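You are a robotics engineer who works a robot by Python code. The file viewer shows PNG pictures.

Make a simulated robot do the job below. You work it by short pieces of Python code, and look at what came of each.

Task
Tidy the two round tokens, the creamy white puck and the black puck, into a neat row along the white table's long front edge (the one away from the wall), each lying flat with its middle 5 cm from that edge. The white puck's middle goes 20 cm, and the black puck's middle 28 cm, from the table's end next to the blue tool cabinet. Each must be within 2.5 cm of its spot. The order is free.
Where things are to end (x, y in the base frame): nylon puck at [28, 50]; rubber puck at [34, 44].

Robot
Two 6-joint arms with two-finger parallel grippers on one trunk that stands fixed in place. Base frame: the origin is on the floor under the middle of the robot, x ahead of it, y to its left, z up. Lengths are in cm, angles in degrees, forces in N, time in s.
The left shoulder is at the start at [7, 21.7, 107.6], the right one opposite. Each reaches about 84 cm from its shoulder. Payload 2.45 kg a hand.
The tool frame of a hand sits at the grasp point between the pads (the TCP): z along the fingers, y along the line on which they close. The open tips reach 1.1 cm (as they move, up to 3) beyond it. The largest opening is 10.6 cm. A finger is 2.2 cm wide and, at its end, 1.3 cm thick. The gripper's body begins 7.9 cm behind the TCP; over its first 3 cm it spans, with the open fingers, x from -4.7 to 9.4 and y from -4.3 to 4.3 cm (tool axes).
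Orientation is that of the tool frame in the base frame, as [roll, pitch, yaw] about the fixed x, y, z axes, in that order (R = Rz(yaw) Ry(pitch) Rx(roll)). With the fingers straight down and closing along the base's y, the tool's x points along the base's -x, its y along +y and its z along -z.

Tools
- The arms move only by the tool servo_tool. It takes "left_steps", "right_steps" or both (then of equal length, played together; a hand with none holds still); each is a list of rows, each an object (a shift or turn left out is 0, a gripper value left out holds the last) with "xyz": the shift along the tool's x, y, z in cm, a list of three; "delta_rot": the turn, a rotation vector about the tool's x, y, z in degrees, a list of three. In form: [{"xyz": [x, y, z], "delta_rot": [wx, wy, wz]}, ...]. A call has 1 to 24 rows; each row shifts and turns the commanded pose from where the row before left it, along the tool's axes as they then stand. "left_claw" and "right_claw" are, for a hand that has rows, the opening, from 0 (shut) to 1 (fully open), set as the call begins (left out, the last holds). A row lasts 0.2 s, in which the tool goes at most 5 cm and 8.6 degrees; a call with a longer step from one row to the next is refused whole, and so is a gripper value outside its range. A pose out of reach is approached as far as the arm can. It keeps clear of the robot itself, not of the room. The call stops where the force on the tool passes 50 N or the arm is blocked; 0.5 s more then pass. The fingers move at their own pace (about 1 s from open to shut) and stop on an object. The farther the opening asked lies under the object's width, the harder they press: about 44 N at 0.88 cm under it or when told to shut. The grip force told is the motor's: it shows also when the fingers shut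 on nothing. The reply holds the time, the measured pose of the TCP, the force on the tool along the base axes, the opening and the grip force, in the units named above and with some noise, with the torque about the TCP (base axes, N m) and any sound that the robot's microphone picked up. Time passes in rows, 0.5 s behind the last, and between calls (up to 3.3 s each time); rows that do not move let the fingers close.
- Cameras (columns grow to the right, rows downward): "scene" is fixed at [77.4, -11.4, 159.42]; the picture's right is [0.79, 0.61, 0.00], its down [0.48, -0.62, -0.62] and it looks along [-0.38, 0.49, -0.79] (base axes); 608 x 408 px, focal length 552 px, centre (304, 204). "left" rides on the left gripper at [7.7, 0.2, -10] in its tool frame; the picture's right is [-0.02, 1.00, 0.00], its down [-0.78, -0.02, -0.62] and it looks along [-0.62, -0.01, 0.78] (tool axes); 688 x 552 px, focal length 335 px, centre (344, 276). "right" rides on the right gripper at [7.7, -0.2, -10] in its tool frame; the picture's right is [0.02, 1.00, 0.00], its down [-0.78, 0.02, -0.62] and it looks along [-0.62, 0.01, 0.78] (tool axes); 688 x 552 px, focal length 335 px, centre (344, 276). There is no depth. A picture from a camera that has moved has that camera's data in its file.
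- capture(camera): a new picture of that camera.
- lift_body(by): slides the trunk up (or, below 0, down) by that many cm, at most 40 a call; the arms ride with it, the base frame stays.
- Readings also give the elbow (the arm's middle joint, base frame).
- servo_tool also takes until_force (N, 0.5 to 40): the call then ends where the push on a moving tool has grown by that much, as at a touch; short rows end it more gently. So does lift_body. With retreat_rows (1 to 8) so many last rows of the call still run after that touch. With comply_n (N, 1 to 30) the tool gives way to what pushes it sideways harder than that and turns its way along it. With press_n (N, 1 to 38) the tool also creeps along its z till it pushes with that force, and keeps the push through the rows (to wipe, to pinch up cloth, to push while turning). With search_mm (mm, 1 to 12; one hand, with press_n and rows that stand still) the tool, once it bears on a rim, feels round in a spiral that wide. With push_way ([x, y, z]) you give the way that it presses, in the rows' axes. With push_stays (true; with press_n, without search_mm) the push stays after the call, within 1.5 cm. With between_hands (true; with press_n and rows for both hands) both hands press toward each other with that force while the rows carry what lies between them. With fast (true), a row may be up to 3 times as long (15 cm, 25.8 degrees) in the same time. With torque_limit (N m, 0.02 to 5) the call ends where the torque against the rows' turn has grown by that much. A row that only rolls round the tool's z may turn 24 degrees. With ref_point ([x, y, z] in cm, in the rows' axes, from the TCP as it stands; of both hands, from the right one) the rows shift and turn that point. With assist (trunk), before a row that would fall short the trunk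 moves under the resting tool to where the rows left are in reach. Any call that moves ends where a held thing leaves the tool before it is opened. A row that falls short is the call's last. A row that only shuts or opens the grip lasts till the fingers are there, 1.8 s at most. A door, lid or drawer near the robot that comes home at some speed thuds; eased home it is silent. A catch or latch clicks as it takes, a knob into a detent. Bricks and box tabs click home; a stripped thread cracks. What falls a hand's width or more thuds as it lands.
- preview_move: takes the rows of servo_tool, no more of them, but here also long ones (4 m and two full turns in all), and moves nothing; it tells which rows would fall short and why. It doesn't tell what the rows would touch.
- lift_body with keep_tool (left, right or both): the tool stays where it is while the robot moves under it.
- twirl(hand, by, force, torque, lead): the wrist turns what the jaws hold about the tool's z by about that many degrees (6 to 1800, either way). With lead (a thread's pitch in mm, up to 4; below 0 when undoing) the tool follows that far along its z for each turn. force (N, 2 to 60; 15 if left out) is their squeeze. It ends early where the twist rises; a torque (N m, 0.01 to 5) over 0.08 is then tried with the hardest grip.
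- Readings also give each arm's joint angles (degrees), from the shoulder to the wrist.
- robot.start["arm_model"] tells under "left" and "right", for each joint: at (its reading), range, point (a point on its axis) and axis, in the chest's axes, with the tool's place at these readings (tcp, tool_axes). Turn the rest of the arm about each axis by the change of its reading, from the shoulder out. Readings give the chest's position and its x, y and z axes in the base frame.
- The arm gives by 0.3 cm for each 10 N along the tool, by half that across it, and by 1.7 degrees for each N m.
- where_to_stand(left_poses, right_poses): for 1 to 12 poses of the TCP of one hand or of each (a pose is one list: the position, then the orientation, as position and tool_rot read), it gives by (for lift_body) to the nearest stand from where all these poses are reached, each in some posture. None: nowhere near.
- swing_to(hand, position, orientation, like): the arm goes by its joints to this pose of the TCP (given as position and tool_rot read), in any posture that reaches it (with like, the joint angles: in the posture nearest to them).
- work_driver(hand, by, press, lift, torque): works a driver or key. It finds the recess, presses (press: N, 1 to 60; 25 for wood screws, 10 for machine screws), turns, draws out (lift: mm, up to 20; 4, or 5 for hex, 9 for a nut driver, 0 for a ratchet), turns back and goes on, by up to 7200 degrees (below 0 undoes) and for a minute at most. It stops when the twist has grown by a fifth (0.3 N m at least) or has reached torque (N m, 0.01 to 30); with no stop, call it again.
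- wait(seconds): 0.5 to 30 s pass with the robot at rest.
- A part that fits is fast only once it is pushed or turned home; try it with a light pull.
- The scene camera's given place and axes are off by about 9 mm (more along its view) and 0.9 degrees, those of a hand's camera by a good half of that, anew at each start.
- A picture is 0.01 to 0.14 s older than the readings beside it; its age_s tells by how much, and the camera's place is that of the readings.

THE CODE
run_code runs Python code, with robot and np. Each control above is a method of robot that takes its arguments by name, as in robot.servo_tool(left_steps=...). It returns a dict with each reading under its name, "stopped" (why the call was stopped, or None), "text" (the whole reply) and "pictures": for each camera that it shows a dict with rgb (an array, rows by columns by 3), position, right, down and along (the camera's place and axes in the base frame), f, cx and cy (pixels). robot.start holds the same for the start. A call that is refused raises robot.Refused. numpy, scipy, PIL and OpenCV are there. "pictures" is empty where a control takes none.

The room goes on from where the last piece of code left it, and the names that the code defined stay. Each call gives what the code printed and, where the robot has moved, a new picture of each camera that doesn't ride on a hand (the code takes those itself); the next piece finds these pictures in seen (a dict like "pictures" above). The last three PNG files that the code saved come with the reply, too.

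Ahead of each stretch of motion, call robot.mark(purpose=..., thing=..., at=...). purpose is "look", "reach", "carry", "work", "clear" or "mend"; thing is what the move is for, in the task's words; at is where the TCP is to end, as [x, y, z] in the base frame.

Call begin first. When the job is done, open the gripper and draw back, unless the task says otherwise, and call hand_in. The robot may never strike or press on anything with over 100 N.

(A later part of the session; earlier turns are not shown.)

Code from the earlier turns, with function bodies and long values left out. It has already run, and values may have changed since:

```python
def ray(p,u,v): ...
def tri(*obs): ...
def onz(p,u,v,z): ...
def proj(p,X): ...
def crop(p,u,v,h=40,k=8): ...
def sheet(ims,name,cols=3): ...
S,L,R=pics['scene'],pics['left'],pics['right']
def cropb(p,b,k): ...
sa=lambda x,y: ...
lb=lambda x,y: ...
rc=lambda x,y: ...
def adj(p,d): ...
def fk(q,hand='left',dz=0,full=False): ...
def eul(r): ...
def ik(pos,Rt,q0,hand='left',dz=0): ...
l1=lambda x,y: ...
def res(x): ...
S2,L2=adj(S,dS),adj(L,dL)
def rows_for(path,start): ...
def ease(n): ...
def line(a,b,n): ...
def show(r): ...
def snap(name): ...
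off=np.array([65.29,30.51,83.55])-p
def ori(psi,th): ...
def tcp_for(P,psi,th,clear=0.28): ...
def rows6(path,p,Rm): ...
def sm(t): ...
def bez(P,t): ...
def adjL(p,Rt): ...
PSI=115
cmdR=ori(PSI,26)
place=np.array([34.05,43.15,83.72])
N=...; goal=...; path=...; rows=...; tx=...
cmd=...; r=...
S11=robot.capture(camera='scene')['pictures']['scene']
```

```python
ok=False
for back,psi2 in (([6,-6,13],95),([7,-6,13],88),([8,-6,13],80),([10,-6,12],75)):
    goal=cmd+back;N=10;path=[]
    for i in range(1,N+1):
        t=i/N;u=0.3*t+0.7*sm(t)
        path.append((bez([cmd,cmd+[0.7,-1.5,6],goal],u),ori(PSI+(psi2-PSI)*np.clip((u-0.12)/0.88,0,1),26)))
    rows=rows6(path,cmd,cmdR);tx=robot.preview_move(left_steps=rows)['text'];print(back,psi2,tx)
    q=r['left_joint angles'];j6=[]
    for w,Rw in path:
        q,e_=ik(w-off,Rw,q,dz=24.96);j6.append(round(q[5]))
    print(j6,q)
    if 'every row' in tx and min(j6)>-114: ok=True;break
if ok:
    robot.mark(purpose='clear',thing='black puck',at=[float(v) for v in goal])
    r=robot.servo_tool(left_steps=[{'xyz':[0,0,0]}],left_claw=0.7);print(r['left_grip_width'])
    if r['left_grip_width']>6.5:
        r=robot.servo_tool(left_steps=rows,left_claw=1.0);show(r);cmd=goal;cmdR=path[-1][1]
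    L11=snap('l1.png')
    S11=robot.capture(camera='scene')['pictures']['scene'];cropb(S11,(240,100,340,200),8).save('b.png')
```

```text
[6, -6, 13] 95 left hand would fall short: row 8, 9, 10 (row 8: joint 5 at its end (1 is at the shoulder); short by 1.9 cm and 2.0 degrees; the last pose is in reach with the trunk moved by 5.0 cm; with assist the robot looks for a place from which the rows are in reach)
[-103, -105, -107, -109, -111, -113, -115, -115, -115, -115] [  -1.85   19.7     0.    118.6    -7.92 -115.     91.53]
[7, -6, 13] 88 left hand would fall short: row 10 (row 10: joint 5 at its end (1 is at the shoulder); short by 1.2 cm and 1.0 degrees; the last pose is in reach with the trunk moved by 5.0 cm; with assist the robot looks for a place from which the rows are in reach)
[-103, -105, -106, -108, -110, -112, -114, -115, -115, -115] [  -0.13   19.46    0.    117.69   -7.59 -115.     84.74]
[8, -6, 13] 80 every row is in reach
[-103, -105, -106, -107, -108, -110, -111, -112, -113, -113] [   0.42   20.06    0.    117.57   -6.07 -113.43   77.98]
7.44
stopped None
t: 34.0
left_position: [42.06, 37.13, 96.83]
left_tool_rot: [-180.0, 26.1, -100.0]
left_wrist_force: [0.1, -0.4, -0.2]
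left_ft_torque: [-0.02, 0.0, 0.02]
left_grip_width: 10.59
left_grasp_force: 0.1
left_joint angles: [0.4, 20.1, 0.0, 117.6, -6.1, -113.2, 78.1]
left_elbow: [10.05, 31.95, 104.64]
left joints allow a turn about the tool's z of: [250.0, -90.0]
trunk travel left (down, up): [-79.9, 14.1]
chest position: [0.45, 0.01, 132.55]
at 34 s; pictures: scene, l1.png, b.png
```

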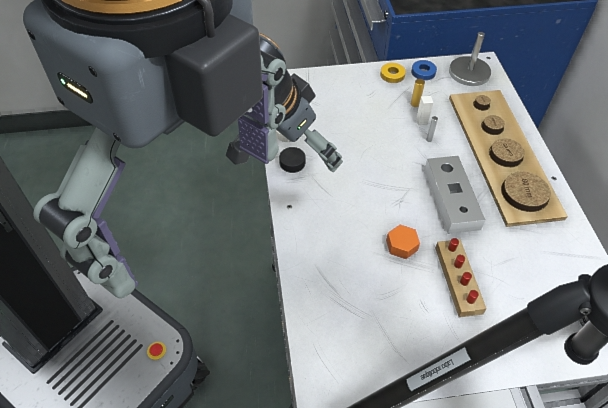

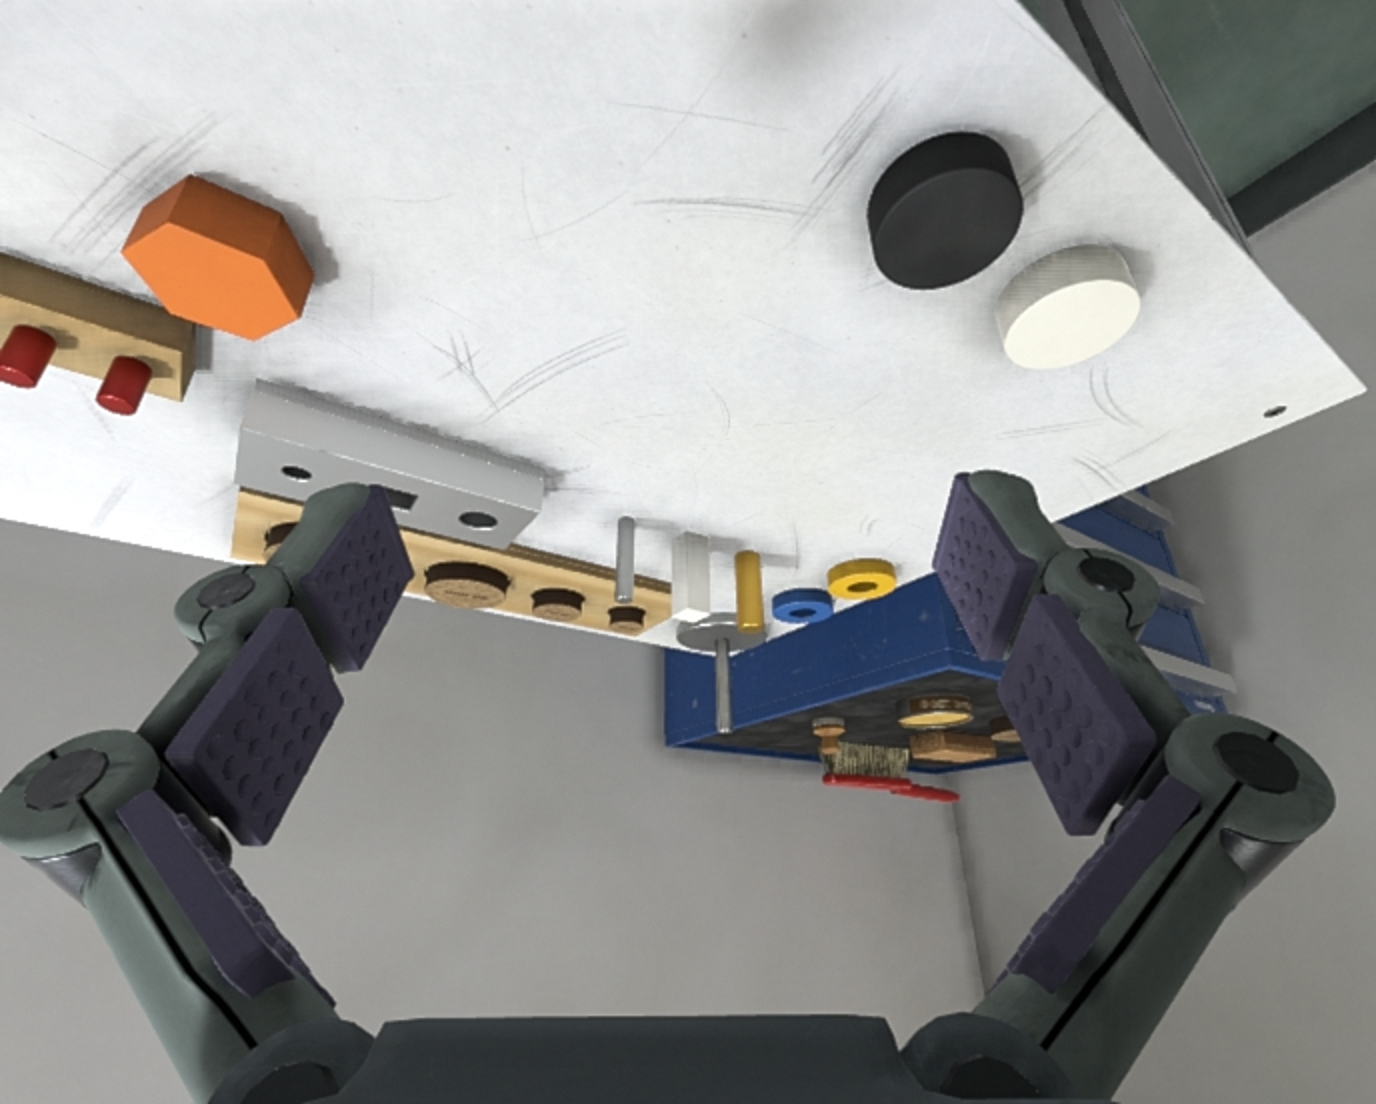

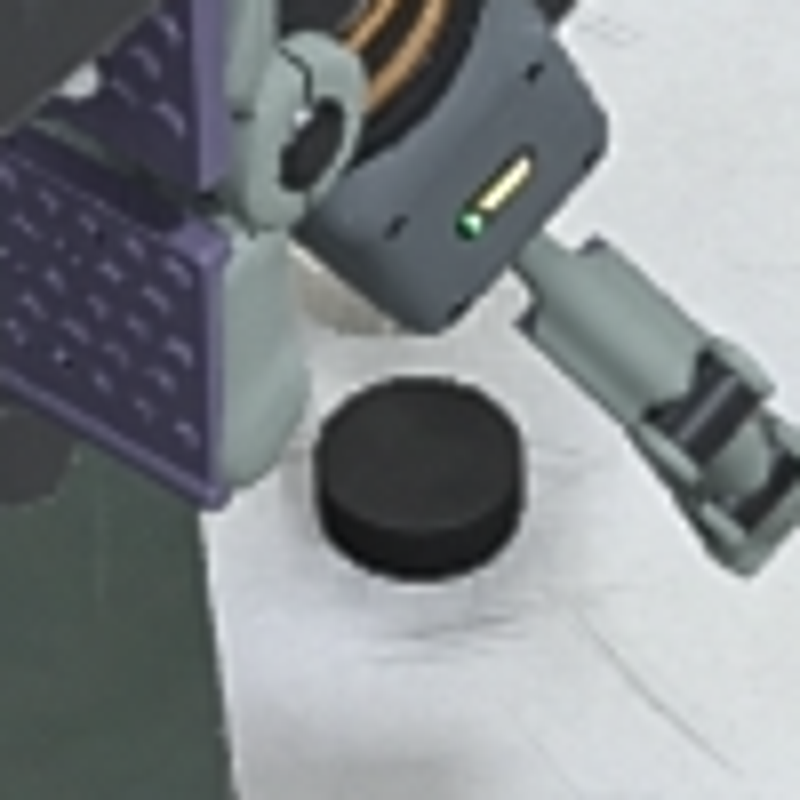

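```python
La=adjL(L11,cmdR);z=80.25
Cn=onz(La,1367/2,390/2,z);E2=onz(La,1016/2,0,z);u=(E2-Cn)/np.linalg.norm(E2-Cn);print(Cn,u)
for nme,(x,y) in {'white':(1071,325),'black':(948,230)}.items():
    c=onz(La,x/2,y/2,z+1.8);print(nme,c,'from end',round((c-Cn)@u,1),'from front',round(np.cross(u,c-Cn)[2],1))
print('black by scene',onz(S2,240+419/8,100+455/8,82.1))
sheet([cropb(S,(340,0,608,408),2),cropb(S11,(340,0,608,408),2)],'a.png')
```

```text
[10.74 58.9  80.25] [ 0.71 -0.7   0.  ]
white [28.01 49.06 82.05] from end 19.2 from front 5.1
black [33.66 43.38 82.05] from end 27.2 from front 5.1
black by scene [33.35 43.97 82.1 ]
at 34 s; pictures: a.png
```

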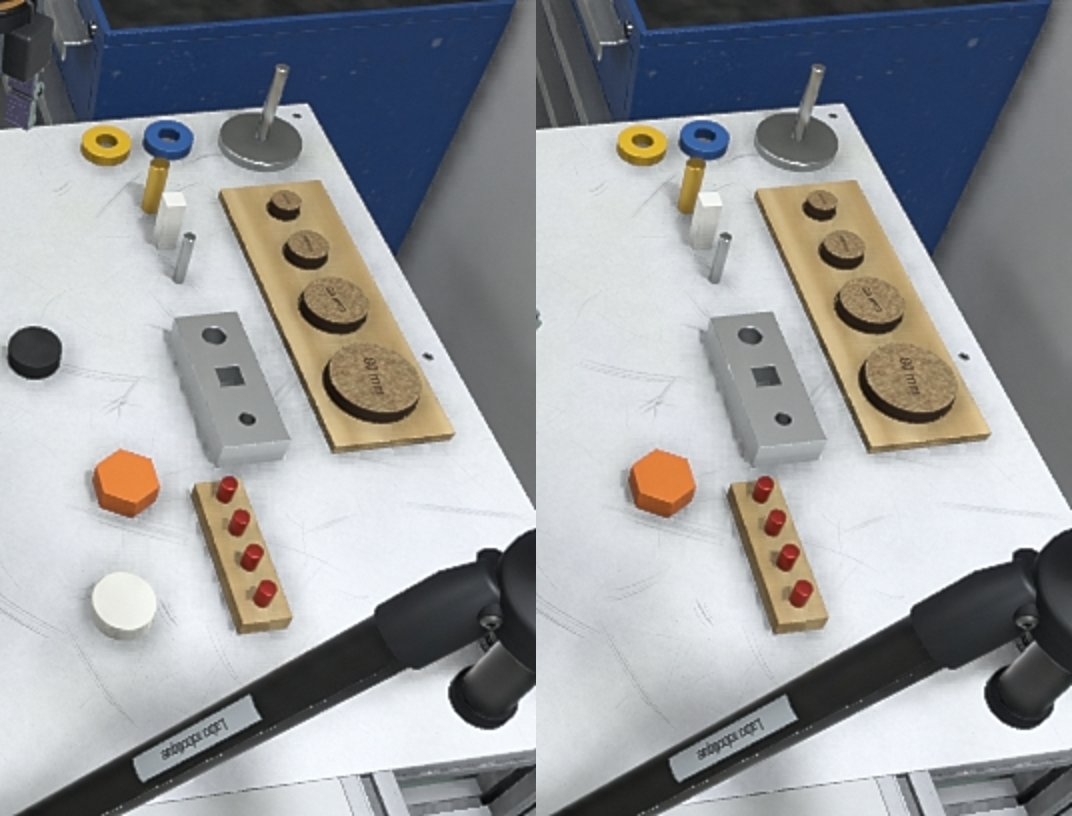

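Request:
hand_in()

```text
Handed in.
```

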